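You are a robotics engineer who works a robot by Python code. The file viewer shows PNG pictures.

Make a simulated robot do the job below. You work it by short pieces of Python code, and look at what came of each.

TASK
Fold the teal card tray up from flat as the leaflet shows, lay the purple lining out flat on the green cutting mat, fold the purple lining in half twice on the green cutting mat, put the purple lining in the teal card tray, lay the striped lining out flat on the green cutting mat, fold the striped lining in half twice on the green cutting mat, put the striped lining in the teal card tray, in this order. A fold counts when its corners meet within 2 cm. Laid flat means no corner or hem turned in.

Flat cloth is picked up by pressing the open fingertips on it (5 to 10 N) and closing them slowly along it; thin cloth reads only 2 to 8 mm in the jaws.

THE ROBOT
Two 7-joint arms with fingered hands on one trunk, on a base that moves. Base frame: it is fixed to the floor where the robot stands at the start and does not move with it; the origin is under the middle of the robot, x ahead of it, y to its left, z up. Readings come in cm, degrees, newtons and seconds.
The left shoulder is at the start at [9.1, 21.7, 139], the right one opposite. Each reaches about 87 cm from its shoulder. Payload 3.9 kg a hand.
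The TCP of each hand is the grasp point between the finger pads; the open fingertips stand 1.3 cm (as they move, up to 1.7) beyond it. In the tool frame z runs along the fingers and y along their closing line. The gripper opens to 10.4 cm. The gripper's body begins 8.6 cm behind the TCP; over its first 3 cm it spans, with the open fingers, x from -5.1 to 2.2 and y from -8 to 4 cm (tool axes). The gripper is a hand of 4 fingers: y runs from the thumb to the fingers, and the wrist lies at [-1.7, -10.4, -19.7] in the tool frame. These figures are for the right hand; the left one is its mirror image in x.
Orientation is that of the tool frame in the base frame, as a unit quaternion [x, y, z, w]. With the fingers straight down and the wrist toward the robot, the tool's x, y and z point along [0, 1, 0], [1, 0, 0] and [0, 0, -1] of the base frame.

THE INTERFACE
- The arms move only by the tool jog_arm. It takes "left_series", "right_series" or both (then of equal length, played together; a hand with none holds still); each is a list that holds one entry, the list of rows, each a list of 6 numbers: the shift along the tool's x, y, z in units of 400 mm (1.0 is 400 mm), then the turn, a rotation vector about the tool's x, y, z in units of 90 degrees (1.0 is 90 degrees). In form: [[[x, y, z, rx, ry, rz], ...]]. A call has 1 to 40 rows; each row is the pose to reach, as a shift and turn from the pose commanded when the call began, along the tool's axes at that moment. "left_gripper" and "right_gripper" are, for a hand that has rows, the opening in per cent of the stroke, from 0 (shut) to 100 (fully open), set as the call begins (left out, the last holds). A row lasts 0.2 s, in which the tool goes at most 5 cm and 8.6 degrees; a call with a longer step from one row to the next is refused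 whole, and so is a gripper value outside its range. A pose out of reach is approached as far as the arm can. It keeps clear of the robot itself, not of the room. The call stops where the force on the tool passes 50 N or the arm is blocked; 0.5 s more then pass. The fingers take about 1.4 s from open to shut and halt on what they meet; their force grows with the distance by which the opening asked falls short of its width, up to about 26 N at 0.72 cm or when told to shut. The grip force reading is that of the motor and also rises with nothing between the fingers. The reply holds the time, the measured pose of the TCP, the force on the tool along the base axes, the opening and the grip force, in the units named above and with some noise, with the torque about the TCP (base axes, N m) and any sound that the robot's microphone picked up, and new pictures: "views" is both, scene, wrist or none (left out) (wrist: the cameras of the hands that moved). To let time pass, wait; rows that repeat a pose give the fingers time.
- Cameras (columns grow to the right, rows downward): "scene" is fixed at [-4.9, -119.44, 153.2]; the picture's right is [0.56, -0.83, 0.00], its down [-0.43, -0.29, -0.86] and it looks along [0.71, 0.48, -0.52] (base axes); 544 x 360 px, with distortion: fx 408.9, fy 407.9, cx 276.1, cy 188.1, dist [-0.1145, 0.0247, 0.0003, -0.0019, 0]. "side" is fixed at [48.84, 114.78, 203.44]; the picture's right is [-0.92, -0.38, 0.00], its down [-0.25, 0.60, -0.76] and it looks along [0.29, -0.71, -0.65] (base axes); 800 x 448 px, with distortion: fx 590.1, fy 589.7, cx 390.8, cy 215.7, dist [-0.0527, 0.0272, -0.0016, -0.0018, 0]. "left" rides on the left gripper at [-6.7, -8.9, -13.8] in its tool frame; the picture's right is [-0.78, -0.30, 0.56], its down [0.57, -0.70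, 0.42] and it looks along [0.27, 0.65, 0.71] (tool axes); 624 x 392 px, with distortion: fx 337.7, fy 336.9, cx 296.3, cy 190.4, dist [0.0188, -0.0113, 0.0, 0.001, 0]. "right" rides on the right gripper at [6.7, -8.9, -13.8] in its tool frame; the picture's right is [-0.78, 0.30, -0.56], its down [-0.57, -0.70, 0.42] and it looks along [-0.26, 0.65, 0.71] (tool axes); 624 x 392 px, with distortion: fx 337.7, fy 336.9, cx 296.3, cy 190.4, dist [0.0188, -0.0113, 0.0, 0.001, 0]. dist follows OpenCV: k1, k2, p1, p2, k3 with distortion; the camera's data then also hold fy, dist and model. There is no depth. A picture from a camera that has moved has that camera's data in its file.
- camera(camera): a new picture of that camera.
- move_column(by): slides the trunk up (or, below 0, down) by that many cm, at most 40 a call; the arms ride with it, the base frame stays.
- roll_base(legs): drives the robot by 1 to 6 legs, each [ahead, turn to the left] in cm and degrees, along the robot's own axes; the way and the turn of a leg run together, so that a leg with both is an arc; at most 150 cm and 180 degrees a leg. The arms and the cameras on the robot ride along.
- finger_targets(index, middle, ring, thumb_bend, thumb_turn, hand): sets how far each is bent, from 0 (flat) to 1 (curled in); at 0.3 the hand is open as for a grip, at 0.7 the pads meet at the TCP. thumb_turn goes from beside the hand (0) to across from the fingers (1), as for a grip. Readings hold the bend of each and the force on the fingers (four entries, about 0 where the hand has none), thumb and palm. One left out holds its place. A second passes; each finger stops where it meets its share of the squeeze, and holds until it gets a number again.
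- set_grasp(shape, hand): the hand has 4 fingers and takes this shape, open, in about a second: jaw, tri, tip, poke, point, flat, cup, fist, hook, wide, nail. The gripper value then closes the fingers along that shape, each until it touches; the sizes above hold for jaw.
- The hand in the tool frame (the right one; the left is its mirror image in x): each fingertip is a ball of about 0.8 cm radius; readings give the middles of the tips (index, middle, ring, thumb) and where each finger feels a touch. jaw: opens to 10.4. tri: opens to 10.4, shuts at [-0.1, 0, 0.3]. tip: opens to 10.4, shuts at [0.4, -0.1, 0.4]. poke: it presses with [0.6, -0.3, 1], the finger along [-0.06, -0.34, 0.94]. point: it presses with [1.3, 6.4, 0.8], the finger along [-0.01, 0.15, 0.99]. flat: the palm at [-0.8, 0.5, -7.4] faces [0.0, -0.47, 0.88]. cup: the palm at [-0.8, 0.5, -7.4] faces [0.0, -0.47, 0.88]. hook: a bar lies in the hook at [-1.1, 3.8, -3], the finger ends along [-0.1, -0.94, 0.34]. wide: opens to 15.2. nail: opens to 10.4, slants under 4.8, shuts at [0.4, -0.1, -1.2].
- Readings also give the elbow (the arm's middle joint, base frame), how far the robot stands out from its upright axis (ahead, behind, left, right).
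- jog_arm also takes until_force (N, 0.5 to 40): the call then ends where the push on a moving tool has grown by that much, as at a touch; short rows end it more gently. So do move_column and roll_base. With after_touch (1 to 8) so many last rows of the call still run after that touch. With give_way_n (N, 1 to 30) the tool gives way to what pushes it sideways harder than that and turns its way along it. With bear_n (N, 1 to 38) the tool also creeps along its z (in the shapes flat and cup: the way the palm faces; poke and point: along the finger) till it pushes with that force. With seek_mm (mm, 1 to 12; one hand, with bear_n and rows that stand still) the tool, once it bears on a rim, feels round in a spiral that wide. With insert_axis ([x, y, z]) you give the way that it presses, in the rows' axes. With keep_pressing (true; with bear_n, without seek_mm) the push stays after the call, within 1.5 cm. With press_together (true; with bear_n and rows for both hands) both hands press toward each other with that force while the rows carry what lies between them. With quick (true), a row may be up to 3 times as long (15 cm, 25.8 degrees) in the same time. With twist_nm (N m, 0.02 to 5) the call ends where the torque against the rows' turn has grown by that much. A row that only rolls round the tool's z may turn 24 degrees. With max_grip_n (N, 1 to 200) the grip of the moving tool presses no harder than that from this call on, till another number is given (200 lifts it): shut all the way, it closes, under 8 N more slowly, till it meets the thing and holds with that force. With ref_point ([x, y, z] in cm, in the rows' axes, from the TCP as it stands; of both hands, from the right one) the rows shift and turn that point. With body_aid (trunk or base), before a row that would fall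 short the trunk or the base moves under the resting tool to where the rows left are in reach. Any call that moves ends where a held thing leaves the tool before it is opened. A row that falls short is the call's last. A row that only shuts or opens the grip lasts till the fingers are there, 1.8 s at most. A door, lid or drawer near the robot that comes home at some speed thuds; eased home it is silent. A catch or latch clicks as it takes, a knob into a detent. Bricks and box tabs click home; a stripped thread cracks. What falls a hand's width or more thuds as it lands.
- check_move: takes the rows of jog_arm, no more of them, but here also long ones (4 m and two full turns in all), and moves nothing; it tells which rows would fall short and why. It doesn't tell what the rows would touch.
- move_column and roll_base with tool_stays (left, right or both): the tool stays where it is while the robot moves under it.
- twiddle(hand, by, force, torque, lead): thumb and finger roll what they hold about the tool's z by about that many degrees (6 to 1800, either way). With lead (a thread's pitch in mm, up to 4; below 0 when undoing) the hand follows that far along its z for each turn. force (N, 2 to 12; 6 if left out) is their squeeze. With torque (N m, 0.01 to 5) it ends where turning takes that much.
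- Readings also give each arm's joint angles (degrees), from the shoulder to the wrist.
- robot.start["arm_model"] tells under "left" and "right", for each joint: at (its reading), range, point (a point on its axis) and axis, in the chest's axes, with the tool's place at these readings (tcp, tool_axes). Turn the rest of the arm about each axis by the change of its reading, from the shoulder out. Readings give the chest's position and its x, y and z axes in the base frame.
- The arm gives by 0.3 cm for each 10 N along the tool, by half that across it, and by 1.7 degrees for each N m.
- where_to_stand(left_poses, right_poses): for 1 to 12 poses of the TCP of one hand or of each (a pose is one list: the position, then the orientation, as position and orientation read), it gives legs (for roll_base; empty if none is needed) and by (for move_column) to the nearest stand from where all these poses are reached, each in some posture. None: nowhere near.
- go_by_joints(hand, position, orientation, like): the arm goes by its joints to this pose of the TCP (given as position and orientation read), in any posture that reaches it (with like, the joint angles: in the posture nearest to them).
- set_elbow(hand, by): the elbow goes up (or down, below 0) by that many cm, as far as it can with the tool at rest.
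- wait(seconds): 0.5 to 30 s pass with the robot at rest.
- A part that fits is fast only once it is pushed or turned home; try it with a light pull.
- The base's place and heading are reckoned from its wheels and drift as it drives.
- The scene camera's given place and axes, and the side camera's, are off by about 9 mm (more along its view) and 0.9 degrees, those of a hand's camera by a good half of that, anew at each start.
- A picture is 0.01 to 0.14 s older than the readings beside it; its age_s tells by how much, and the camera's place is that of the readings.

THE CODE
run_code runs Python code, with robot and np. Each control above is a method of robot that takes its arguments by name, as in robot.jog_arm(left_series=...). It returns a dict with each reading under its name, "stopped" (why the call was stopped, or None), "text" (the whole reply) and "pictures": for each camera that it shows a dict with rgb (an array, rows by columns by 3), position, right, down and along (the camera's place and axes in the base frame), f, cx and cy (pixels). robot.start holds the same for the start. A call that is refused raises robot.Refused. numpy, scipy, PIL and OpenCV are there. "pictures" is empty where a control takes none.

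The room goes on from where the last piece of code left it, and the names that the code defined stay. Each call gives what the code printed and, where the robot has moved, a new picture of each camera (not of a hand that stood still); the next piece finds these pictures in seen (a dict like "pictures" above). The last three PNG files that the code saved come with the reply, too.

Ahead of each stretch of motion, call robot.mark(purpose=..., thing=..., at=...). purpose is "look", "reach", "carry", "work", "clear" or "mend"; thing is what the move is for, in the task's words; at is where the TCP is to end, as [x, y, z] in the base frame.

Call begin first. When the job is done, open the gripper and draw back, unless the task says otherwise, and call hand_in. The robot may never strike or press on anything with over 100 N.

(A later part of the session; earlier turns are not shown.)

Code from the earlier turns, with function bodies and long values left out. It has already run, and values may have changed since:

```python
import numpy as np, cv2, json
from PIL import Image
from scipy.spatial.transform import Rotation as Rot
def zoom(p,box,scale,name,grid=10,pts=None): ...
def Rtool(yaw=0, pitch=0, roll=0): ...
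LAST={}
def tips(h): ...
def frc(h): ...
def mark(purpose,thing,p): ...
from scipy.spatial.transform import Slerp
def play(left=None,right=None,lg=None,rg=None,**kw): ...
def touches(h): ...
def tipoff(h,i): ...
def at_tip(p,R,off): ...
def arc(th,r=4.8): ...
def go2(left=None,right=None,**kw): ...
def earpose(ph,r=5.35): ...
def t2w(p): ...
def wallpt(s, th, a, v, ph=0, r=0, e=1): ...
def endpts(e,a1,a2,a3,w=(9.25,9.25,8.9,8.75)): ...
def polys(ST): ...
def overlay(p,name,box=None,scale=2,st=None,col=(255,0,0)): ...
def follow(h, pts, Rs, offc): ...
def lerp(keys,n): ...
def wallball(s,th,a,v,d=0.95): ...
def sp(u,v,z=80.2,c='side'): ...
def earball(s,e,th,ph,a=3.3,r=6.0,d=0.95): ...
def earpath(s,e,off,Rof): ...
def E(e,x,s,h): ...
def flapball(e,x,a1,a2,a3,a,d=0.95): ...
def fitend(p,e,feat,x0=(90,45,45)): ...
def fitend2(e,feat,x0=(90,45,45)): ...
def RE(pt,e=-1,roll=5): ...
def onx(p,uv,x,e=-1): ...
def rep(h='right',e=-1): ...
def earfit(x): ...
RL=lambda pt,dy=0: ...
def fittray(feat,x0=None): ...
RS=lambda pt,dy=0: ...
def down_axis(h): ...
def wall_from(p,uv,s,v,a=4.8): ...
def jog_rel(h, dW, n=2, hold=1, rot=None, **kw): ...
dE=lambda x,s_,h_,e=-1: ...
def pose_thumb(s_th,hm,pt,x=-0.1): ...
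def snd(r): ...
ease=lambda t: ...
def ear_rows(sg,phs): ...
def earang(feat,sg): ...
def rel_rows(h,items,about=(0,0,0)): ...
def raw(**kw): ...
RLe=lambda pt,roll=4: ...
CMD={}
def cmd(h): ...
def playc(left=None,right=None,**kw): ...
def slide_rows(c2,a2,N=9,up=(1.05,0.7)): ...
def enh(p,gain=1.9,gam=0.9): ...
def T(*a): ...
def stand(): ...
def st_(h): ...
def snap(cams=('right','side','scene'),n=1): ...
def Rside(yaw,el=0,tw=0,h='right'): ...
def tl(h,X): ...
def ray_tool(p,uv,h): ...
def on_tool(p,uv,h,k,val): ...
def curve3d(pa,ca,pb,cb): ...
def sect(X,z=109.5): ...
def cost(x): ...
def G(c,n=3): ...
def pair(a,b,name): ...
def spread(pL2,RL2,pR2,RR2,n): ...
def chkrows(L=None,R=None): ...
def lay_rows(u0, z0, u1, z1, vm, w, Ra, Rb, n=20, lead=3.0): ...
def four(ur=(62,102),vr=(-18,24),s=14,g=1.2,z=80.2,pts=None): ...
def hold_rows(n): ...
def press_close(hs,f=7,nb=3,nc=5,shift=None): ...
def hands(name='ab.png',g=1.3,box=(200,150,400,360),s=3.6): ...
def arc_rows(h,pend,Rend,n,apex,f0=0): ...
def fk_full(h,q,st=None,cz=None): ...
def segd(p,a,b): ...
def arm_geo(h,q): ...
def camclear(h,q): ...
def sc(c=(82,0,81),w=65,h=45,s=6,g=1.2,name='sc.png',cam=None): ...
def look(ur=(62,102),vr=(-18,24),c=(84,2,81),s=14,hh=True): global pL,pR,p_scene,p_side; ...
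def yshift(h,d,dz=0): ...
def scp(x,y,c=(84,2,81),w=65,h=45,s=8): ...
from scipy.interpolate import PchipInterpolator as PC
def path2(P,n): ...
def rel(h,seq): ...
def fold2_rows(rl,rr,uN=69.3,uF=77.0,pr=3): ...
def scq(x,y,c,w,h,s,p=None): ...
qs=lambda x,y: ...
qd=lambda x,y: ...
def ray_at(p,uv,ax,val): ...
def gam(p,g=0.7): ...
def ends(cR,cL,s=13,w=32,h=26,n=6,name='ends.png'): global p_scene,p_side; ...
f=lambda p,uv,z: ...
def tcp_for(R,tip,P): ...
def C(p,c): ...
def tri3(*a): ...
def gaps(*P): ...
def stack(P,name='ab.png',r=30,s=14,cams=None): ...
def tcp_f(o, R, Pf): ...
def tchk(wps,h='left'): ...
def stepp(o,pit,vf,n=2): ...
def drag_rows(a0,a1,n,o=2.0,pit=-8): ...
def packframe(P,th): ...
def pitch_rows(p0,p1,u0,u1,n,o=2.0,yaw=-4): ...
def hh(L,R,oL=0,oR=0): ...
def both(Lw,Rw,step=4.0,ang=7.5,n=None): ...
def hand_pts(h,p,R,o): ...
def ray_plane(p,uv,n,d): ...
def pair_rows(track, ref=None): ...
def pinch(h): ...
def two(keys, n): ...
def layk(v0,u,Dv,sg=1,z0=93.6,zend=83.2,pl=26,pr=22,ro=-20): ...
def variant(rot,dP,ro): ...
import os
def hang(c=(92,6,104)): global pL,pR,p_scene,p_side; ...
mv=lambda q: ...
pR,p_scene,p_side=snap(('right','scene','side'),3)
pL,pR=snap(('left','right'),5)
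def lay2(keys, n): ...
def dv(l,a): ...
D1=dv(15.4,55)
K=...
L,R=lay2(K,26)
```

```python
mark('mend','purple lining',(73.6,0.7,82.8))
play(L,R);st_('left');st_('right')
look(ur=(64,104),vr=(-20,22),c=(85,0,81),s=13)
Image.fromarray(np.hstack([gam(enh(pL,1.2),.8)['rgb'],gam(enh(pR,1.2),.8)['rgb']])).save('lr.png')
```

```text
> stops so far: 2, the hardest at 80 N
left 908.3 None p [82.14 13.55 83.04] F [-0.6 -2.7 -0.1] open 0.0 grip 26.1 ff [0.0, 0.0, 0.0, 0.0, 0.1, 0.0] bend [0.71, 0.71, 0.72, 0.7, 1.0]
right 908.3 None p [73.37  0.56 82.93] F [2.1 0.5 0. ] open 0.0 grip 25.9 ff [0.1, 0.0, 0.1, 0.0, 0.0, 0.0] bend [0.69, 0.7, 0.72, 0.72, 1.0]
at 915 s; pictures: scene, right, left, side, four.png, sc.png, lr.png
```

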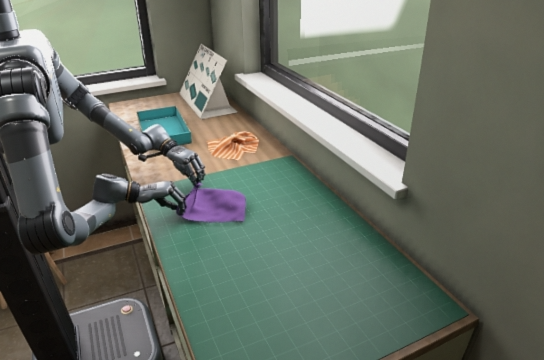

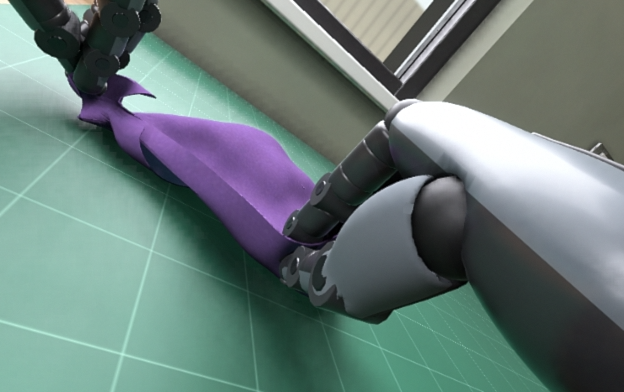

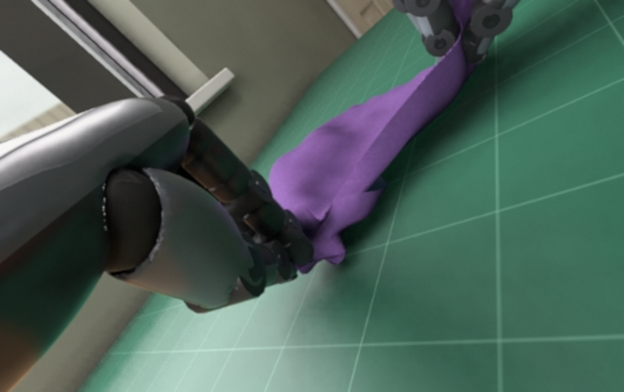

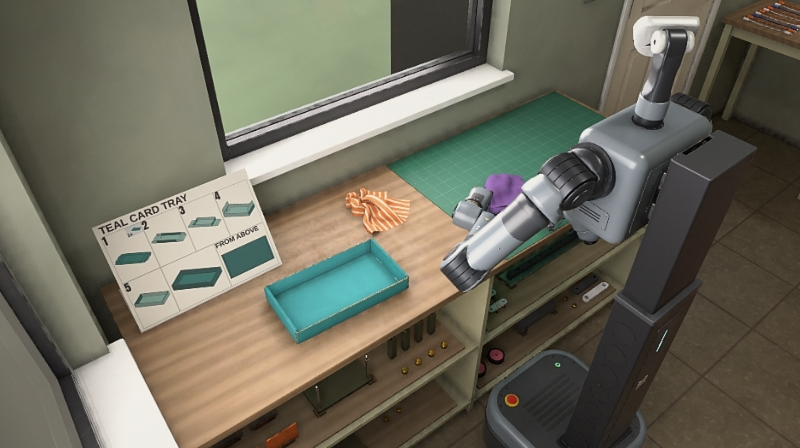

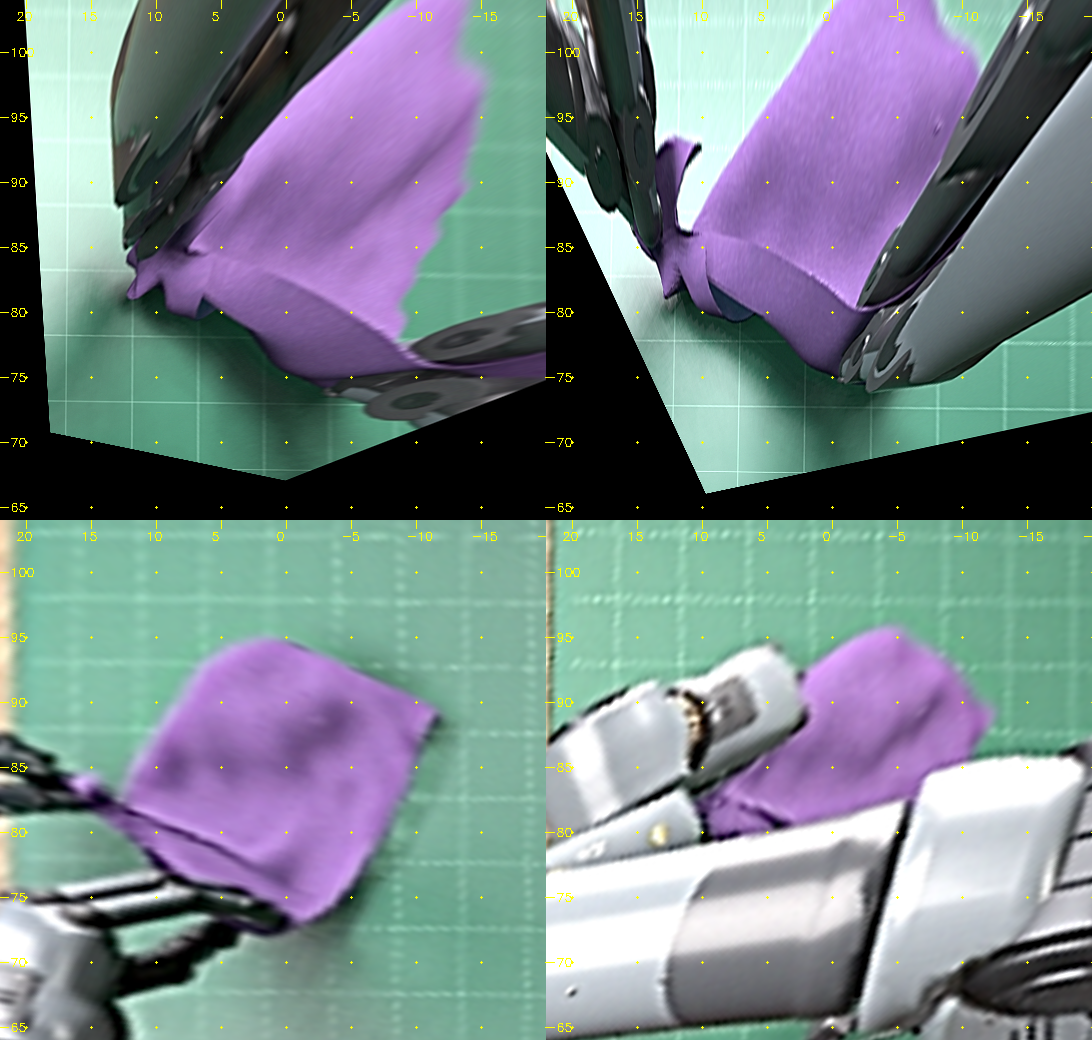

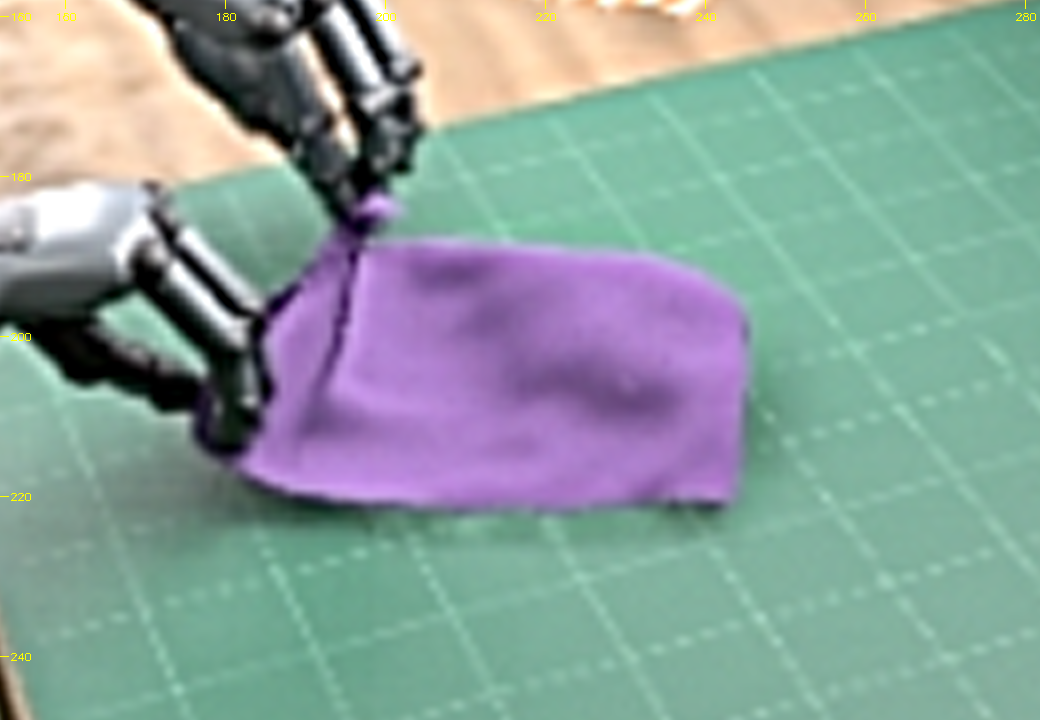

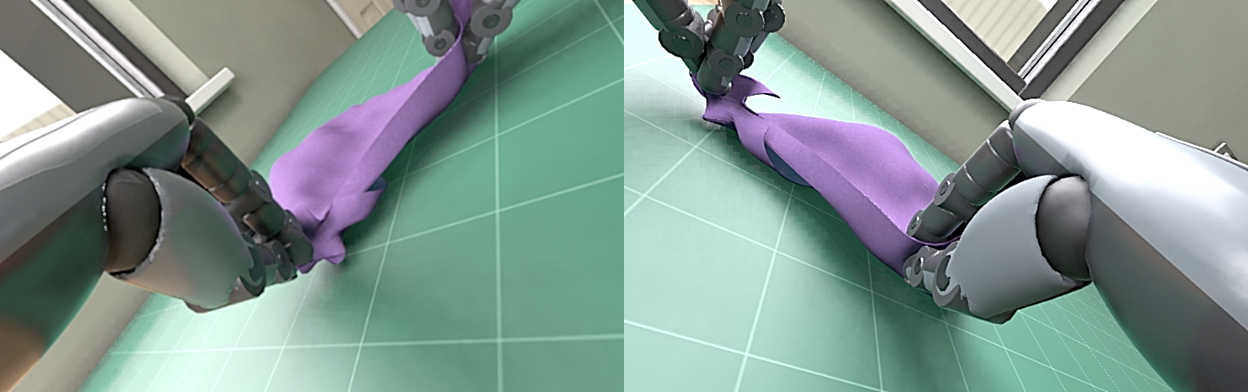

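```python
(a,Ra),(b,Rb)=cmd('left'),cmd('right')
mark('clear','purple lining',(72,-10,92))
play([(a,Ra)]*2,[(b,Rb)]*2,26,24)
Lw=[(a+[-1.5,3.6,0.3],Ra),(a+[-3,5,5],Ra),((76,12,92),Rtool(-30,15,0))]
Rw=[(b+[-4.5,-0.3,0.0],Rb),(b+[-5,-3,5],Rb),((76,-14,93),Rtool(35,15,0))]
L,R=both(Lw,Rw,2.5,6);print(len(L),min(hh(L,R,2.6,2.6)));assert chkrows(L,R)
play(L,R)
look(ur=(64,104),vr=(-20,22),c=(82,0,81),s=13)
Image.fromarray(np.hstack([gam(enh(pL,1.2),.8)['rgb'],gam(enh(pR,1.2),.8)['rgb']])).save('lr.png')
```

```text
> stops so far: 2, the hardest at 80 N
13 (11.4, 38, 38)
  > stops so far: 2, the hardest at 80 N
at 922 s; pictures: scene, right, left, side, four.png, sc.png, lr.png
```

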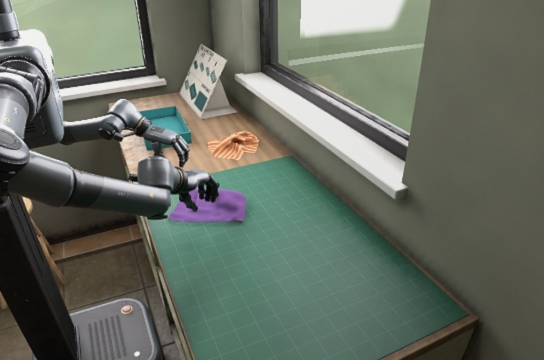

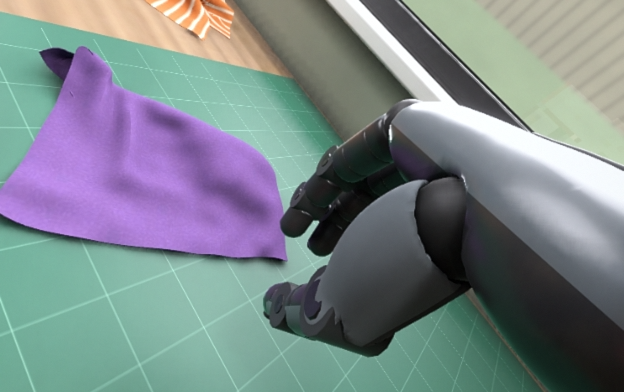

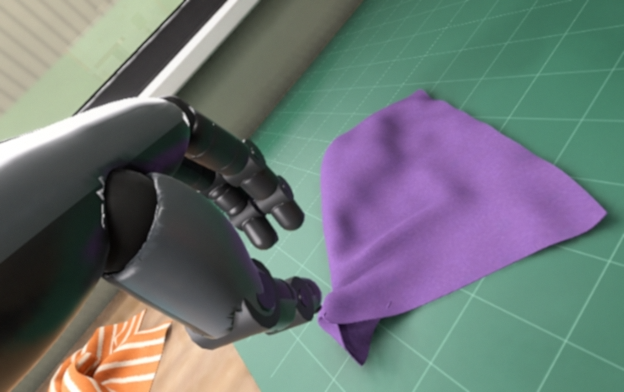

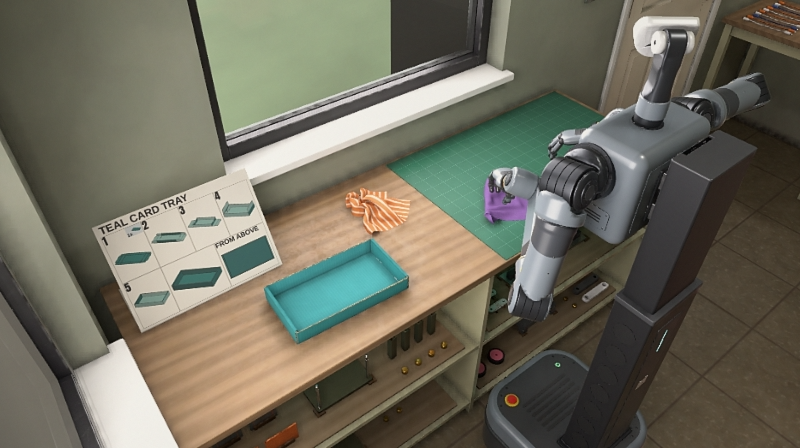

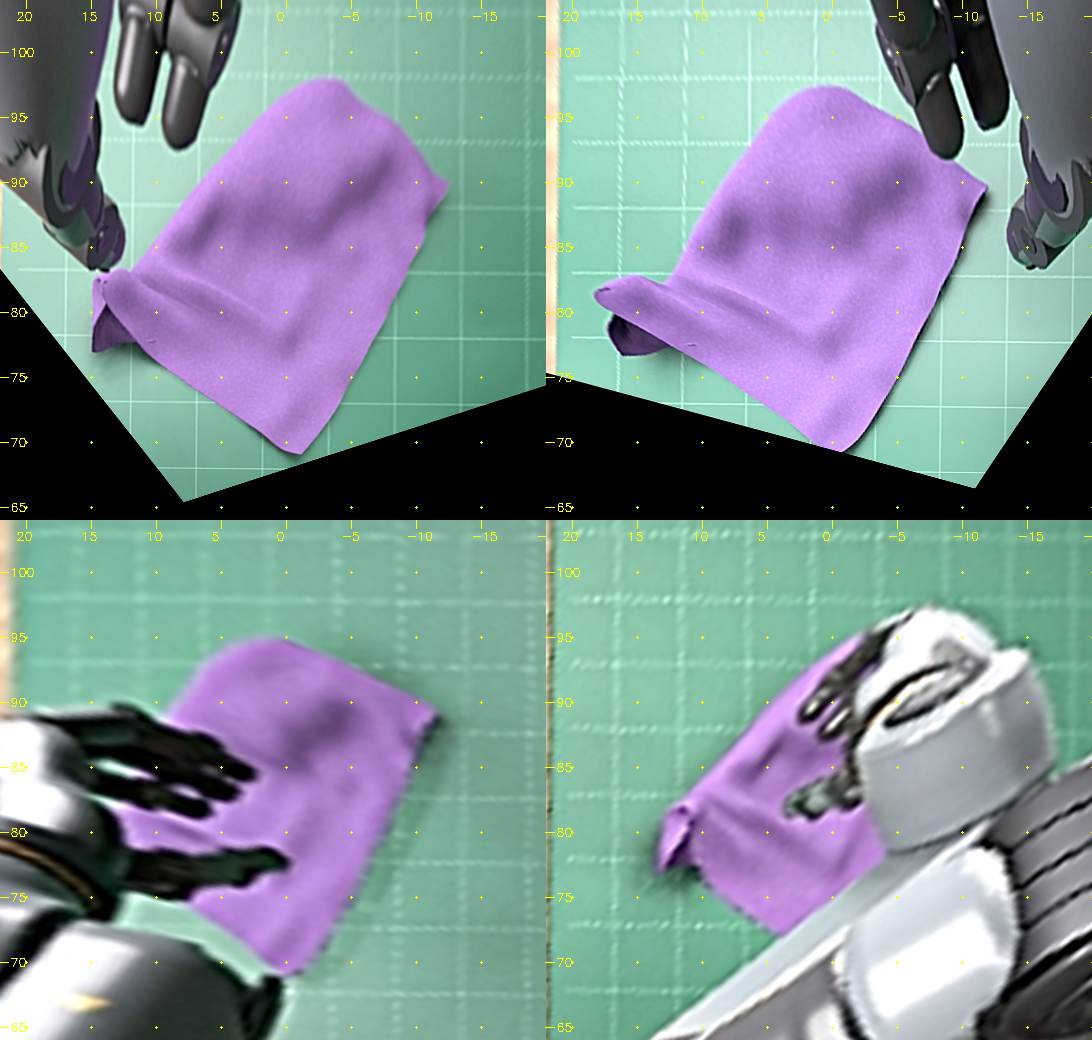

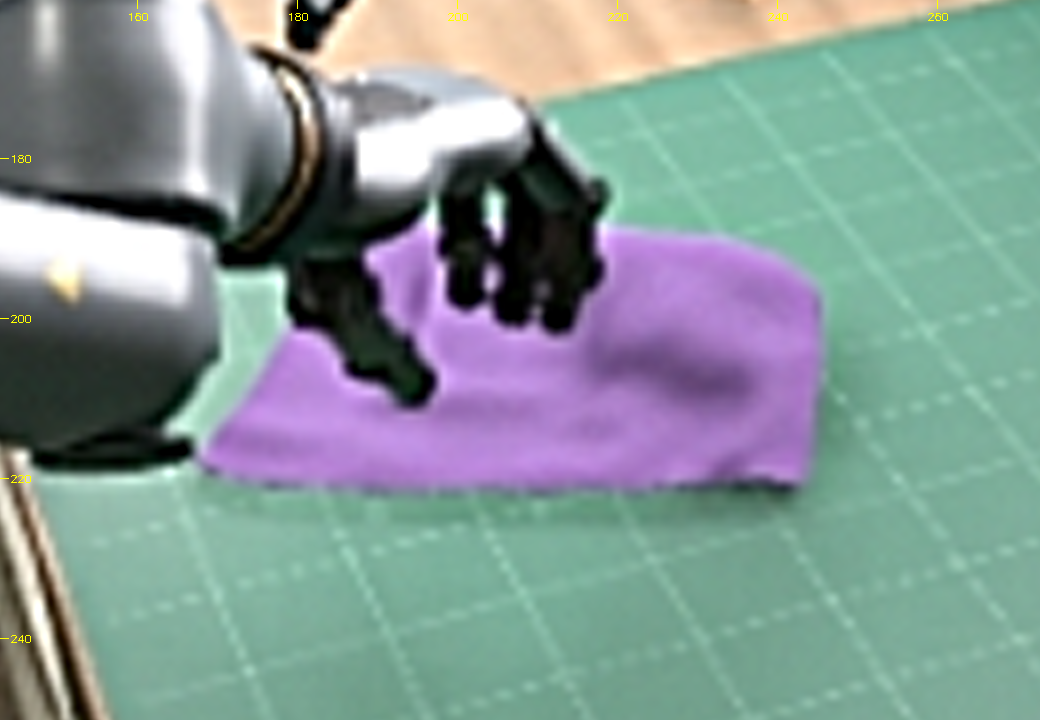

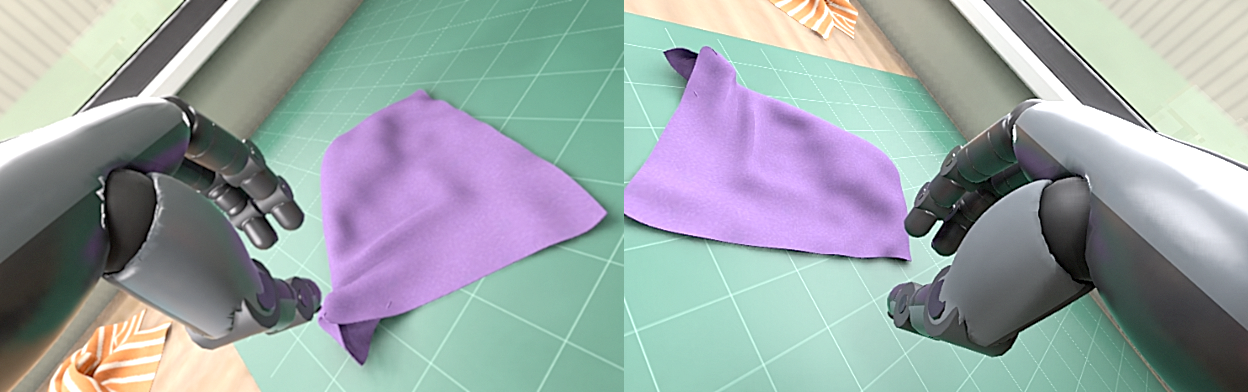

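```python
pL,pR=snap(('left','right'),6)
zoom(gam(enh(pR,1.3),0.8),(210,190,320,290),9,'a.png',10)
zoom(gam(enh(pL,1.3),0.8),(370,70,500,160),8,'b.png',10)
print(T((pL,(421,90)),(pR,(287,261))))
print(T((pL,(606,214)),(p_scene,(168,218.5))))
```

```text
(array([ 89.3, -12.1,  80.4]), array([[-0.5, -0.3],
       [-0.5,  0.4]]))
(array([68.9, -0.8, 80.5]), array([[ 1. ,  0.3],
       [ 0.1, -0.1]]))
at 922 s; pictures: a.png, b.png
```

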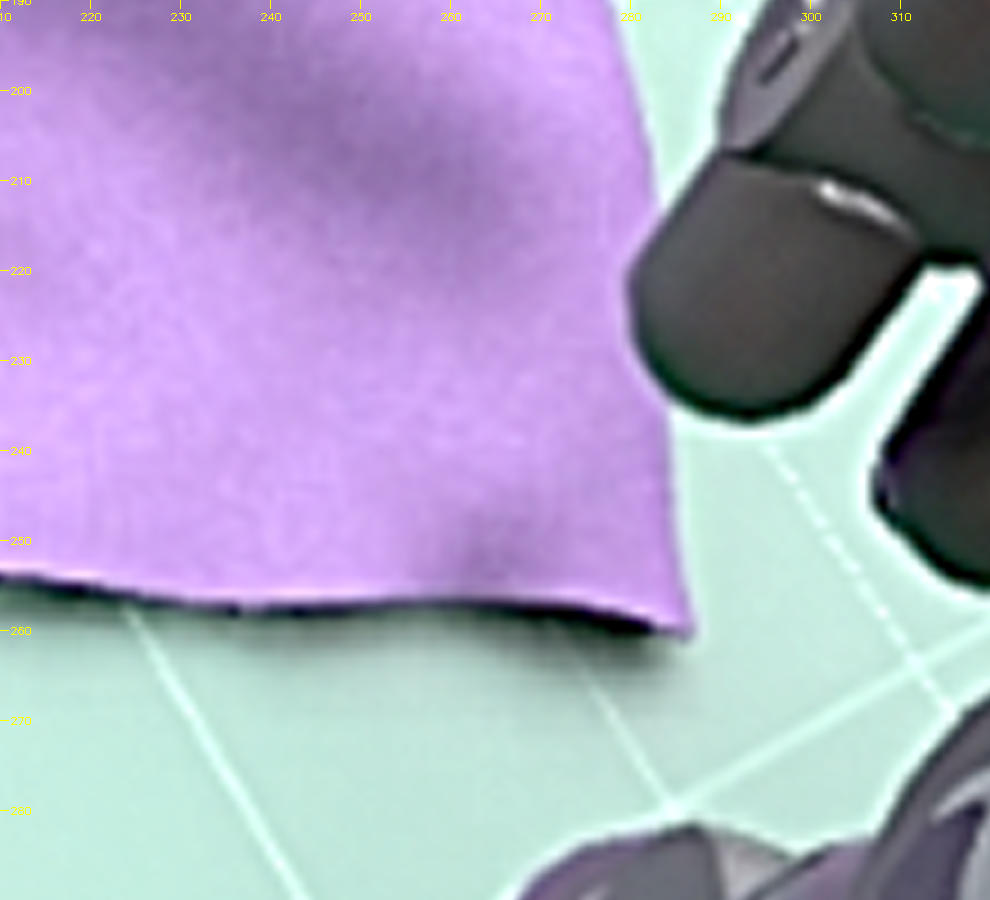

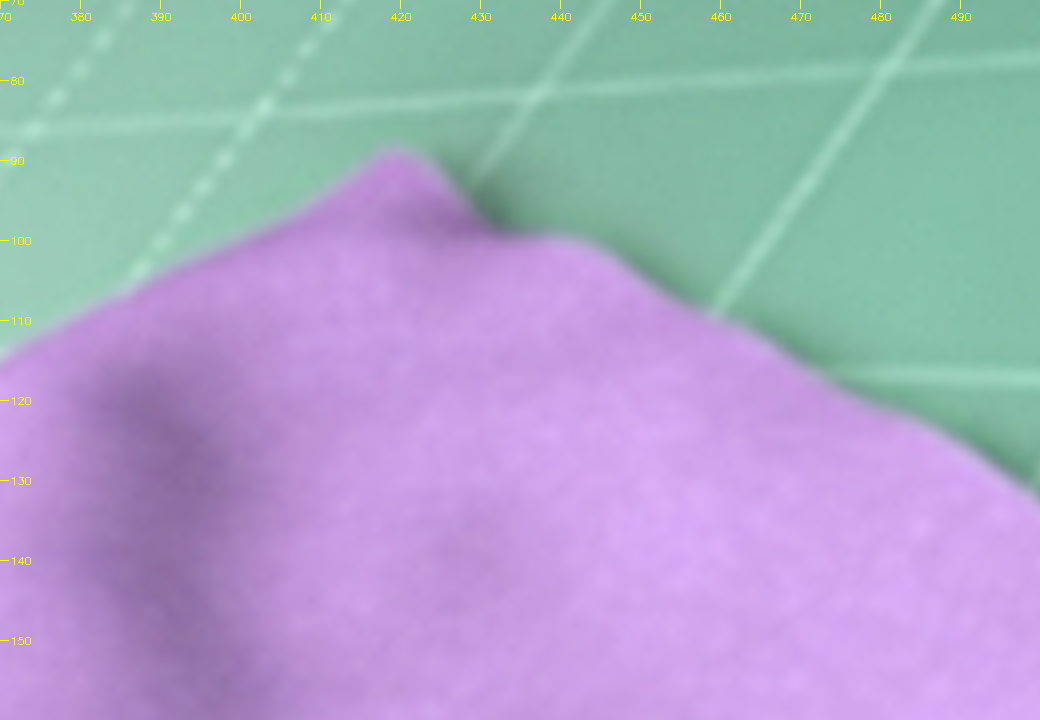

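```python
Bc=np.array([68.9,-0.8,0]);Cc=np.array([89.3,-12.1,0]);e=(Cc-Bc)/np.linalg.norm(Cc-Bc);nrm=np.array([-e[1],e[0],0])
PfL=Bc+2.4*e+3.4*nrm;PfR=Cc-2.1*e+3.4*nrm
RLg,RRg=Rtool(50,1,0),Rtool(73,1,0)
PL=PfL-3.4*dv(1,50)+[0,0,81.7];PR=PfR-3.4*dv(1,73)+[0,0,81.7];print(PL,PR,np.linalg.norm(PL-PR))
Lw=[(PL+[0,2,6],Rtool(35,4,0)),(PL+[0,0,2.2],RLg),(PL+[0,0,0.7],RLg)];Rw=[(PR+[-1,-1,6],Rtool(65,4,0)),(PR+[0,0,2.2],RRg),(PR+[0,0,0.7],RRg)]
L,R=both(Lw,Rw,3.5,7);print(len(L),chkrows(L,R),hh(L,R,5.2,5.2))
```

```text
[70.46142533 -1.59327631 81.7       ] [ 88.11640414 -11.35968498  81.7       ] 20.17624877681637
13 True [(17.1, 3, 3), (16.1, 3, 3), (15.1, 3, 3), (14.0, 38, 38), (12.5, 38, 38), (11.1, 38, 38), (10.0, 38, 38), (9.1, 38, 38), (8.5, 38, 38), (7.7, 38, 38), (6.6, 38, 38), (5.5, 38, 38), (4.7, 38, 38)]
at 922 s; pictures: scene, side
```

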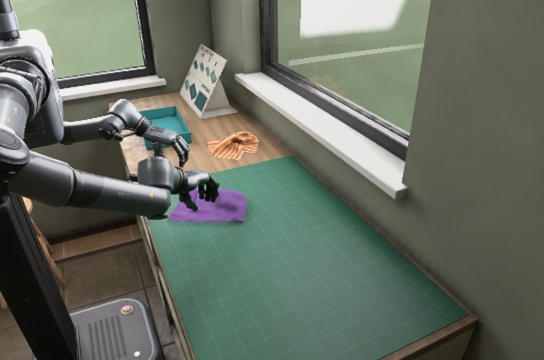

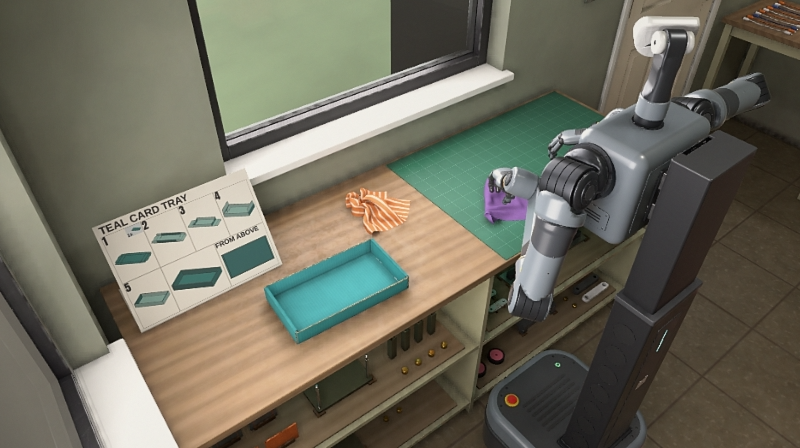

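```python
mark('reach','purple lining',PR)
play(L,R,50,50);st_('left');st_('right');print(np.round(tips('left'),1),np.round(tips('right'),1),LAST['left_joint angles'])
pL,pR=snap(('left','right'),3)
Image.fromarray(np.hstack([gam(enh(pL,1.2),.8)['rgb'],gam(enh(pR,1.2),.8)['rgb']])).save('lr.png')
```

```text
> stops so far: 2, the hardest at 80 N
left 926.9 None p [70.28 -1.77 82.45] F [0.9 0.4 0. ] open 5.07 grip 0.2 ff [0.1, 0.0, 0.0, 0.0, 0.0, 0.0] bend [0.5, 0.5, 0.5, 0.51, 1.0]
right 926.9 None p [ 88.06 -11.27  82.41] F [-0.2  0.6 -0.2] open 5.05 grip 0.0 ff [0.0, 0.0, 0.1, 0.1, 0.1, 0.1] bend [0.5, 0.5, 0.5, 0.51, 1.0]
[[73.2  0.1 82.1]
 [71.6  1.4 82.1]
 [70.   2.9 82.4]
 [68.  -4.5 82. ]] [[ 88.1  -7.7  82. ]
 [ 90.2  -8.3  82.1]
 [ 92.1  -8.9  82.5]
 [ 87.1 -14.5  82. ]] [56.0, -5.8, -97.4, 82.5, 38.8, -110.9, 156.8]
at 927 s; pictures: scene, right, left, side, lr.png
```

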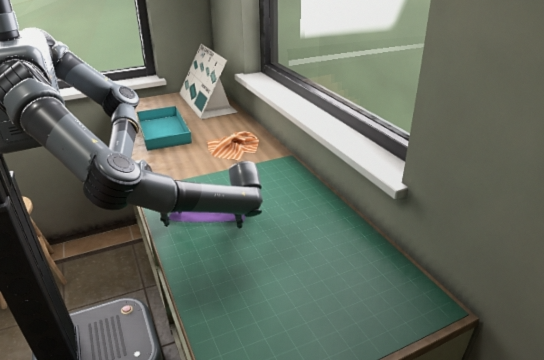

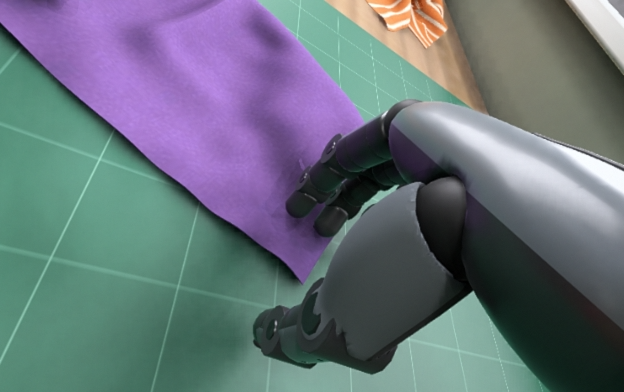

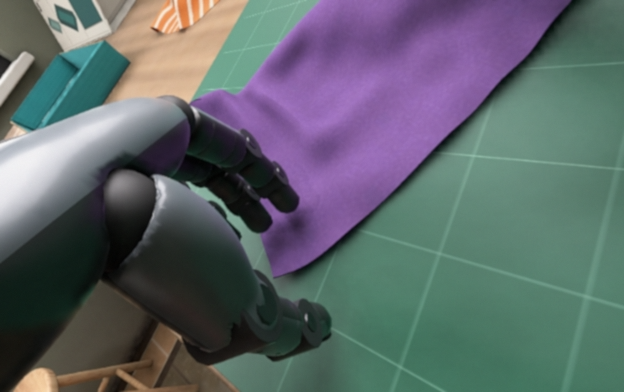

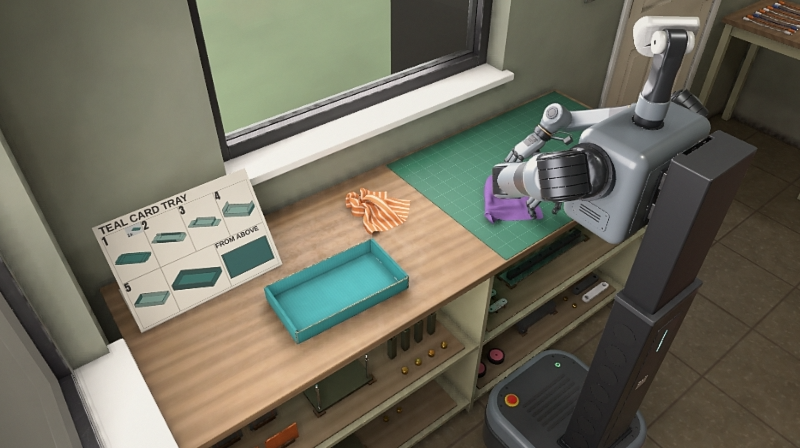

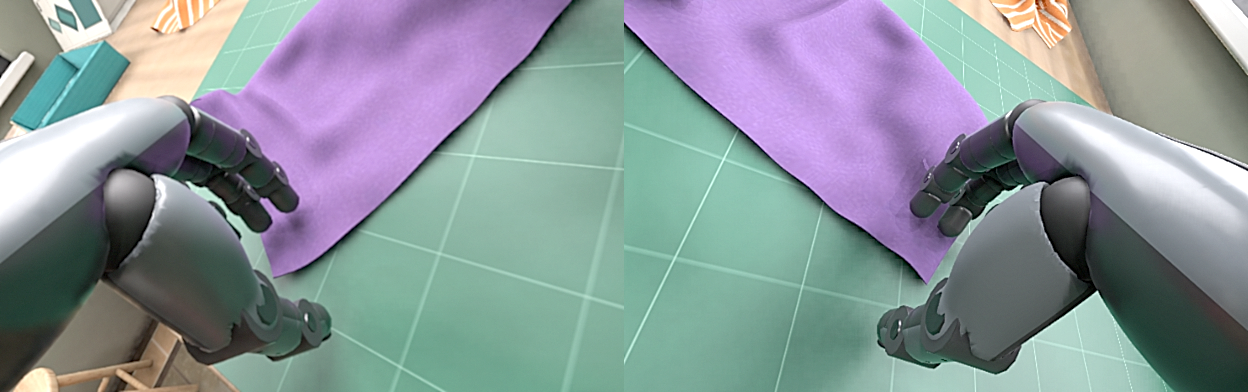

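```python
press_close(['left','right'],7,4,5,shift=0.8)
CMD['left']=CMD['right']=None
pL,pR=snap(('left','right'),2)
zoom(gam(enh(pL,1.2),.8),(200,150,400,330),3.2,'a.png',0);zoom(gam(enh(pR,1.2),.8),(200,150,400,330),3.2,'b.png',0);pair('a.png','b.png','lr.png');os.remove('a.png');os.remove('b.png')
print(cmd('left')[0],cmd('right')[0])
```

```text
> stops so far: 2, the hardest at 80 N
left 928.1 None p [70.24 -1.68 81.58] F [-0.2  0.6  2.4] open 5.09 grip 0.1 ff [0.0, 0.0, 0.1, 0.1, 2.7, 0.0] bend [0.5, 0.5, 0.5, 0.51, 1.0]
right 928.1 None p [ 88.02 -11.2   81.69] F [ 0.1 -1.2  4.7] open 5.21 grip 0.1 ff [0.0, 0.1, 0.1, 0.0, 4.5, 0.0] bend [0.5, 0.5, 0.5, 0.5, 1.0]
  > stops so far: 2, the hardest at 80 N
left 929.6 None p [70.66 -1.12 81.58] F [-0.9  0.3  2.1] open 1.62 grip 0.1 ff [0.1, 0.1, 0.1, 0.0, 2.1, 0.1] bend [0.66, 0.66, 0.67, 0.62, 1.0]
right 929.6 None p [ 88.16 -10.54  81.73] F [-0.9 -3.1  8.6] open 1.96 grip 0.1 ff [0.1, 0.0, 0.1, 0.0, 7.5, 0.0] bend [0.66, 0.65, 0.66, 0.58, 1.0]
[70.66222748 -1.12365787 81.58      ] [ 88.17681794 -10.48876288  81.47135129]
at 931 s; pictures: scene, right, left, side, lr.png
```

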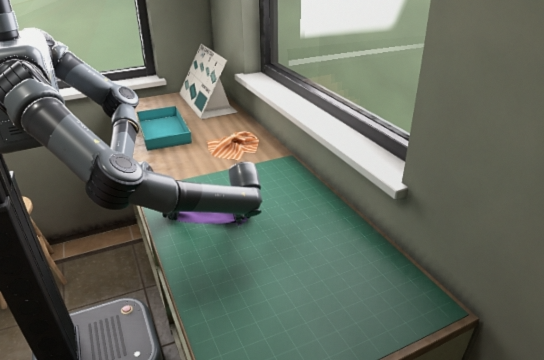

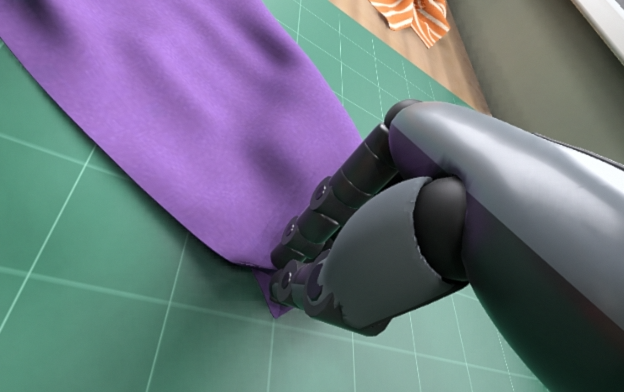

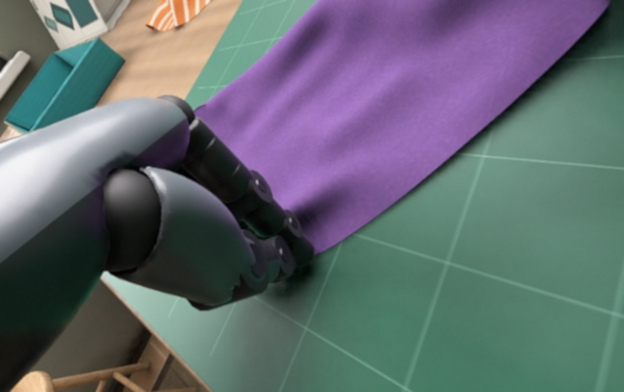

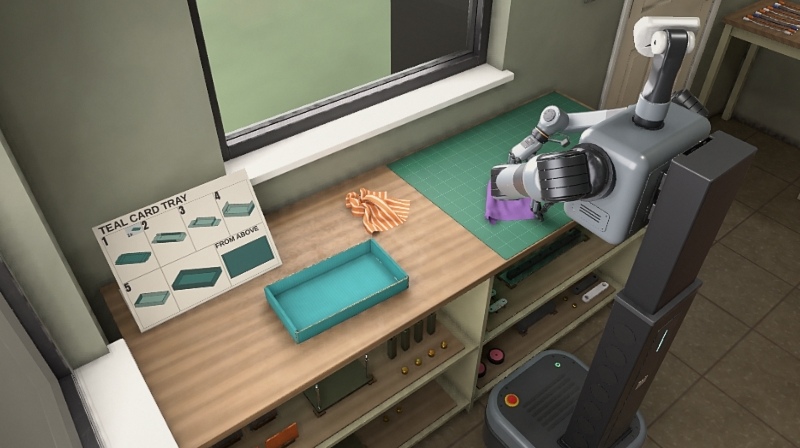

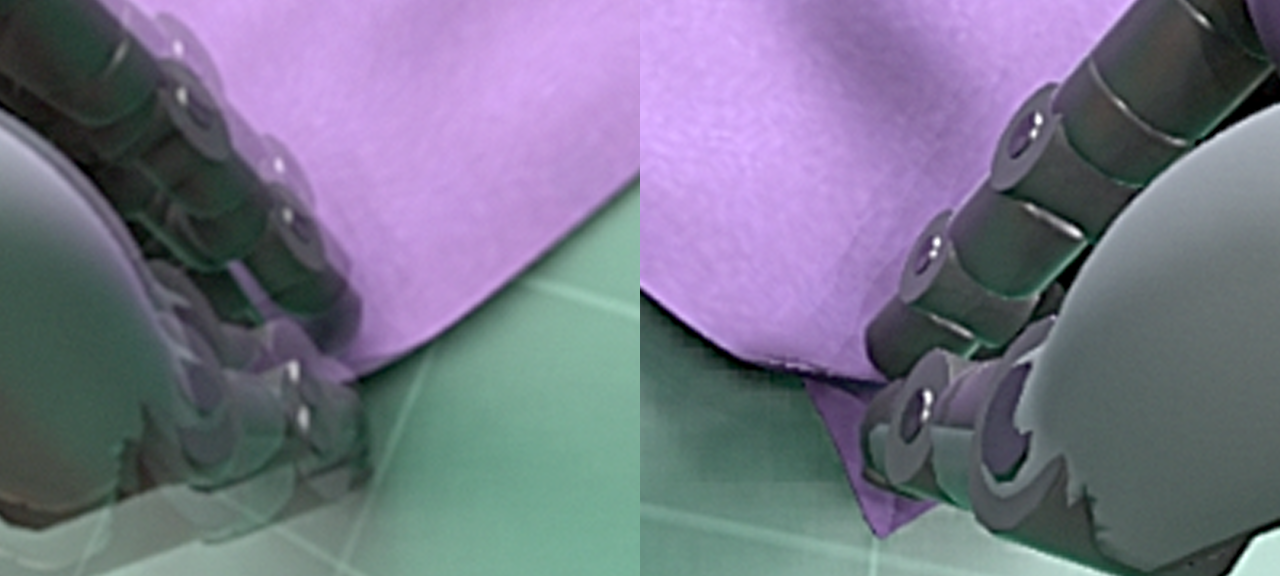

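```python
(a,Ra),(b,Rb)=cmd('left'),cmd('right')
mark('work','purple lining',(91,-7,109))
d=(a-b);ln=np.linalg.norm(d[:2]);print(ln,np.degrees(np.arctan2(d[1],d[0])))
K=[((a+b)/2+[0.3,0.6,2.5],dv(ln-0.6,152),Ra,Rb),((a+b)/2+[2.0,3.0,8],dv(ln-0.9,145),Rtool(42,3,0),Rtool(67,3,0))]
L,R=lay2(K,6);assert chkrows(L,R);print(min(hh(L,R)))
play(L,R,0,0);st_('left');st_('right')
pL,pR=snap(('left','right'),2)
Image.fromarray(np.hstack([gam(enh(pL,1.2),.8)['rgb'],gam(enh(pR,1.2),.8)['rgb']])).resize((1872,588)).save('lr.png')
```

```text
19.861169919488923 151.8664480949165
(3.8, 38, 38)
  > stops so far: 2, the hardest at 80 N
left 932.8 None p [73.79  2.67 89.51] F [-0.4  0.  -0.4] open 0.01 grip 25.5 ff [0.1, 0.1, 0.0, 0.0, 0.0, 0.0] bend [0.72, 0.71, 0.71, 0.7, 1.0]
right 932.8 None p [89.28 -8.35 89.41] F [ 1.  -0.3 -0.6] open 0.02 grip 26.3 ff [0.0, 0.0, 0.1, 0.1, 0.0, 0.1] bend [0.72, 0.72, 0.71, 0.74, 1.0]
at 934 s; pictures: scene, right, left, side, lr.png
```

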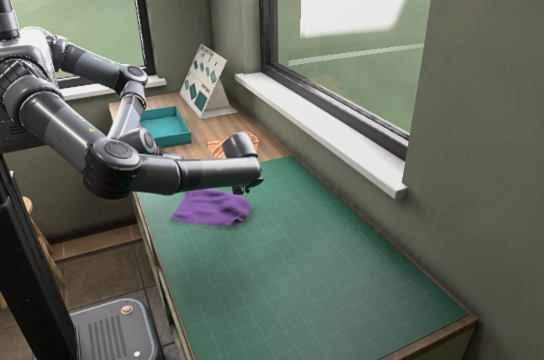

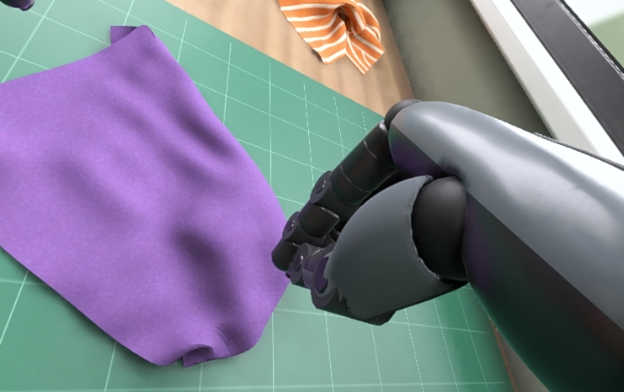

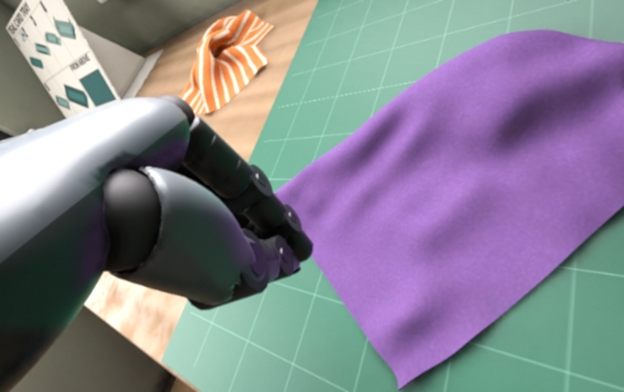

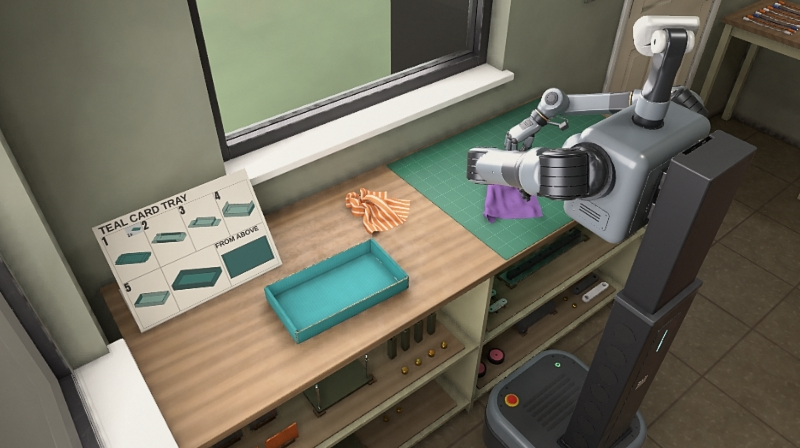

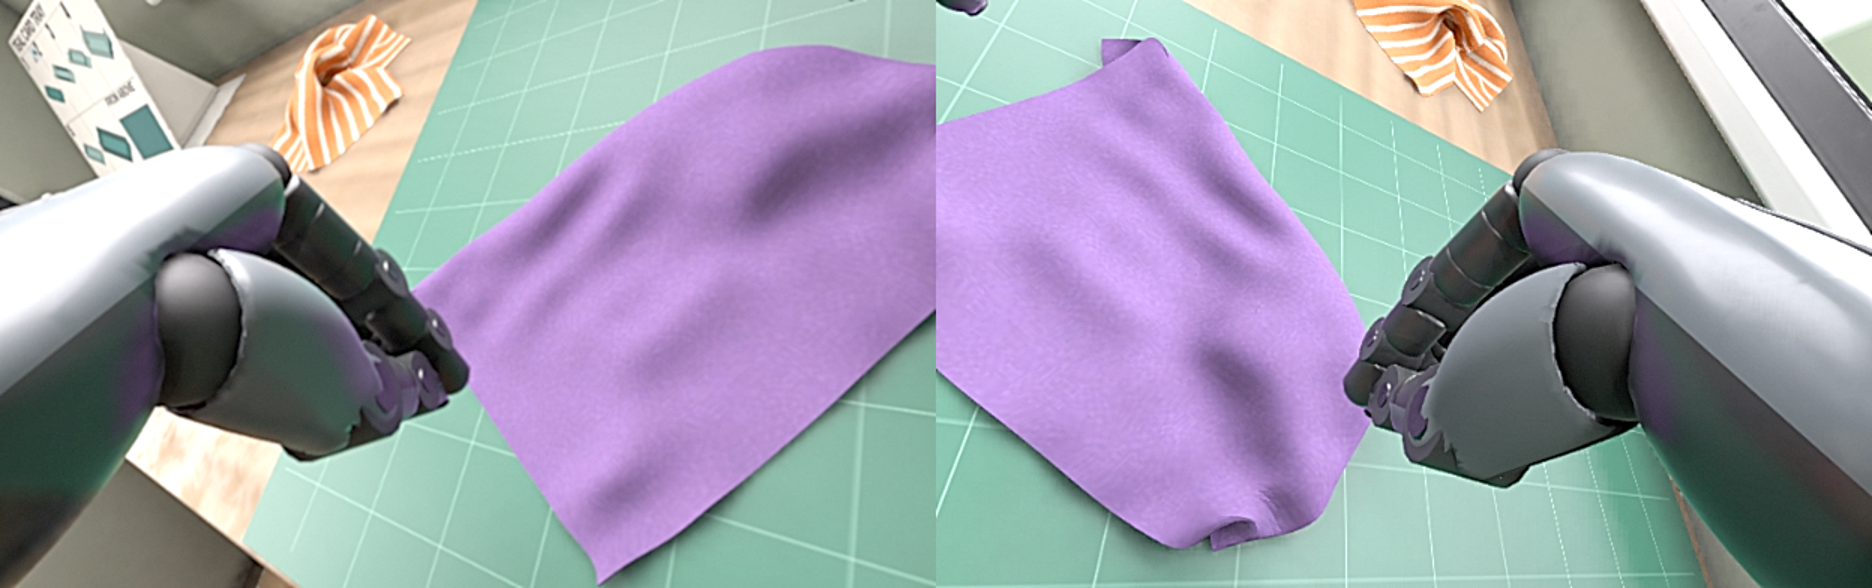

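```python
look(ur=(64,102),vr=(-20,18),c=(84,-4,81),s=14)
zoom(gam(enh(pR,1.3),0.8),(110,270,300,392),6,'a.png',10)
```

```text
at 934 s; pictures: four.png, sc.png, a.png
```

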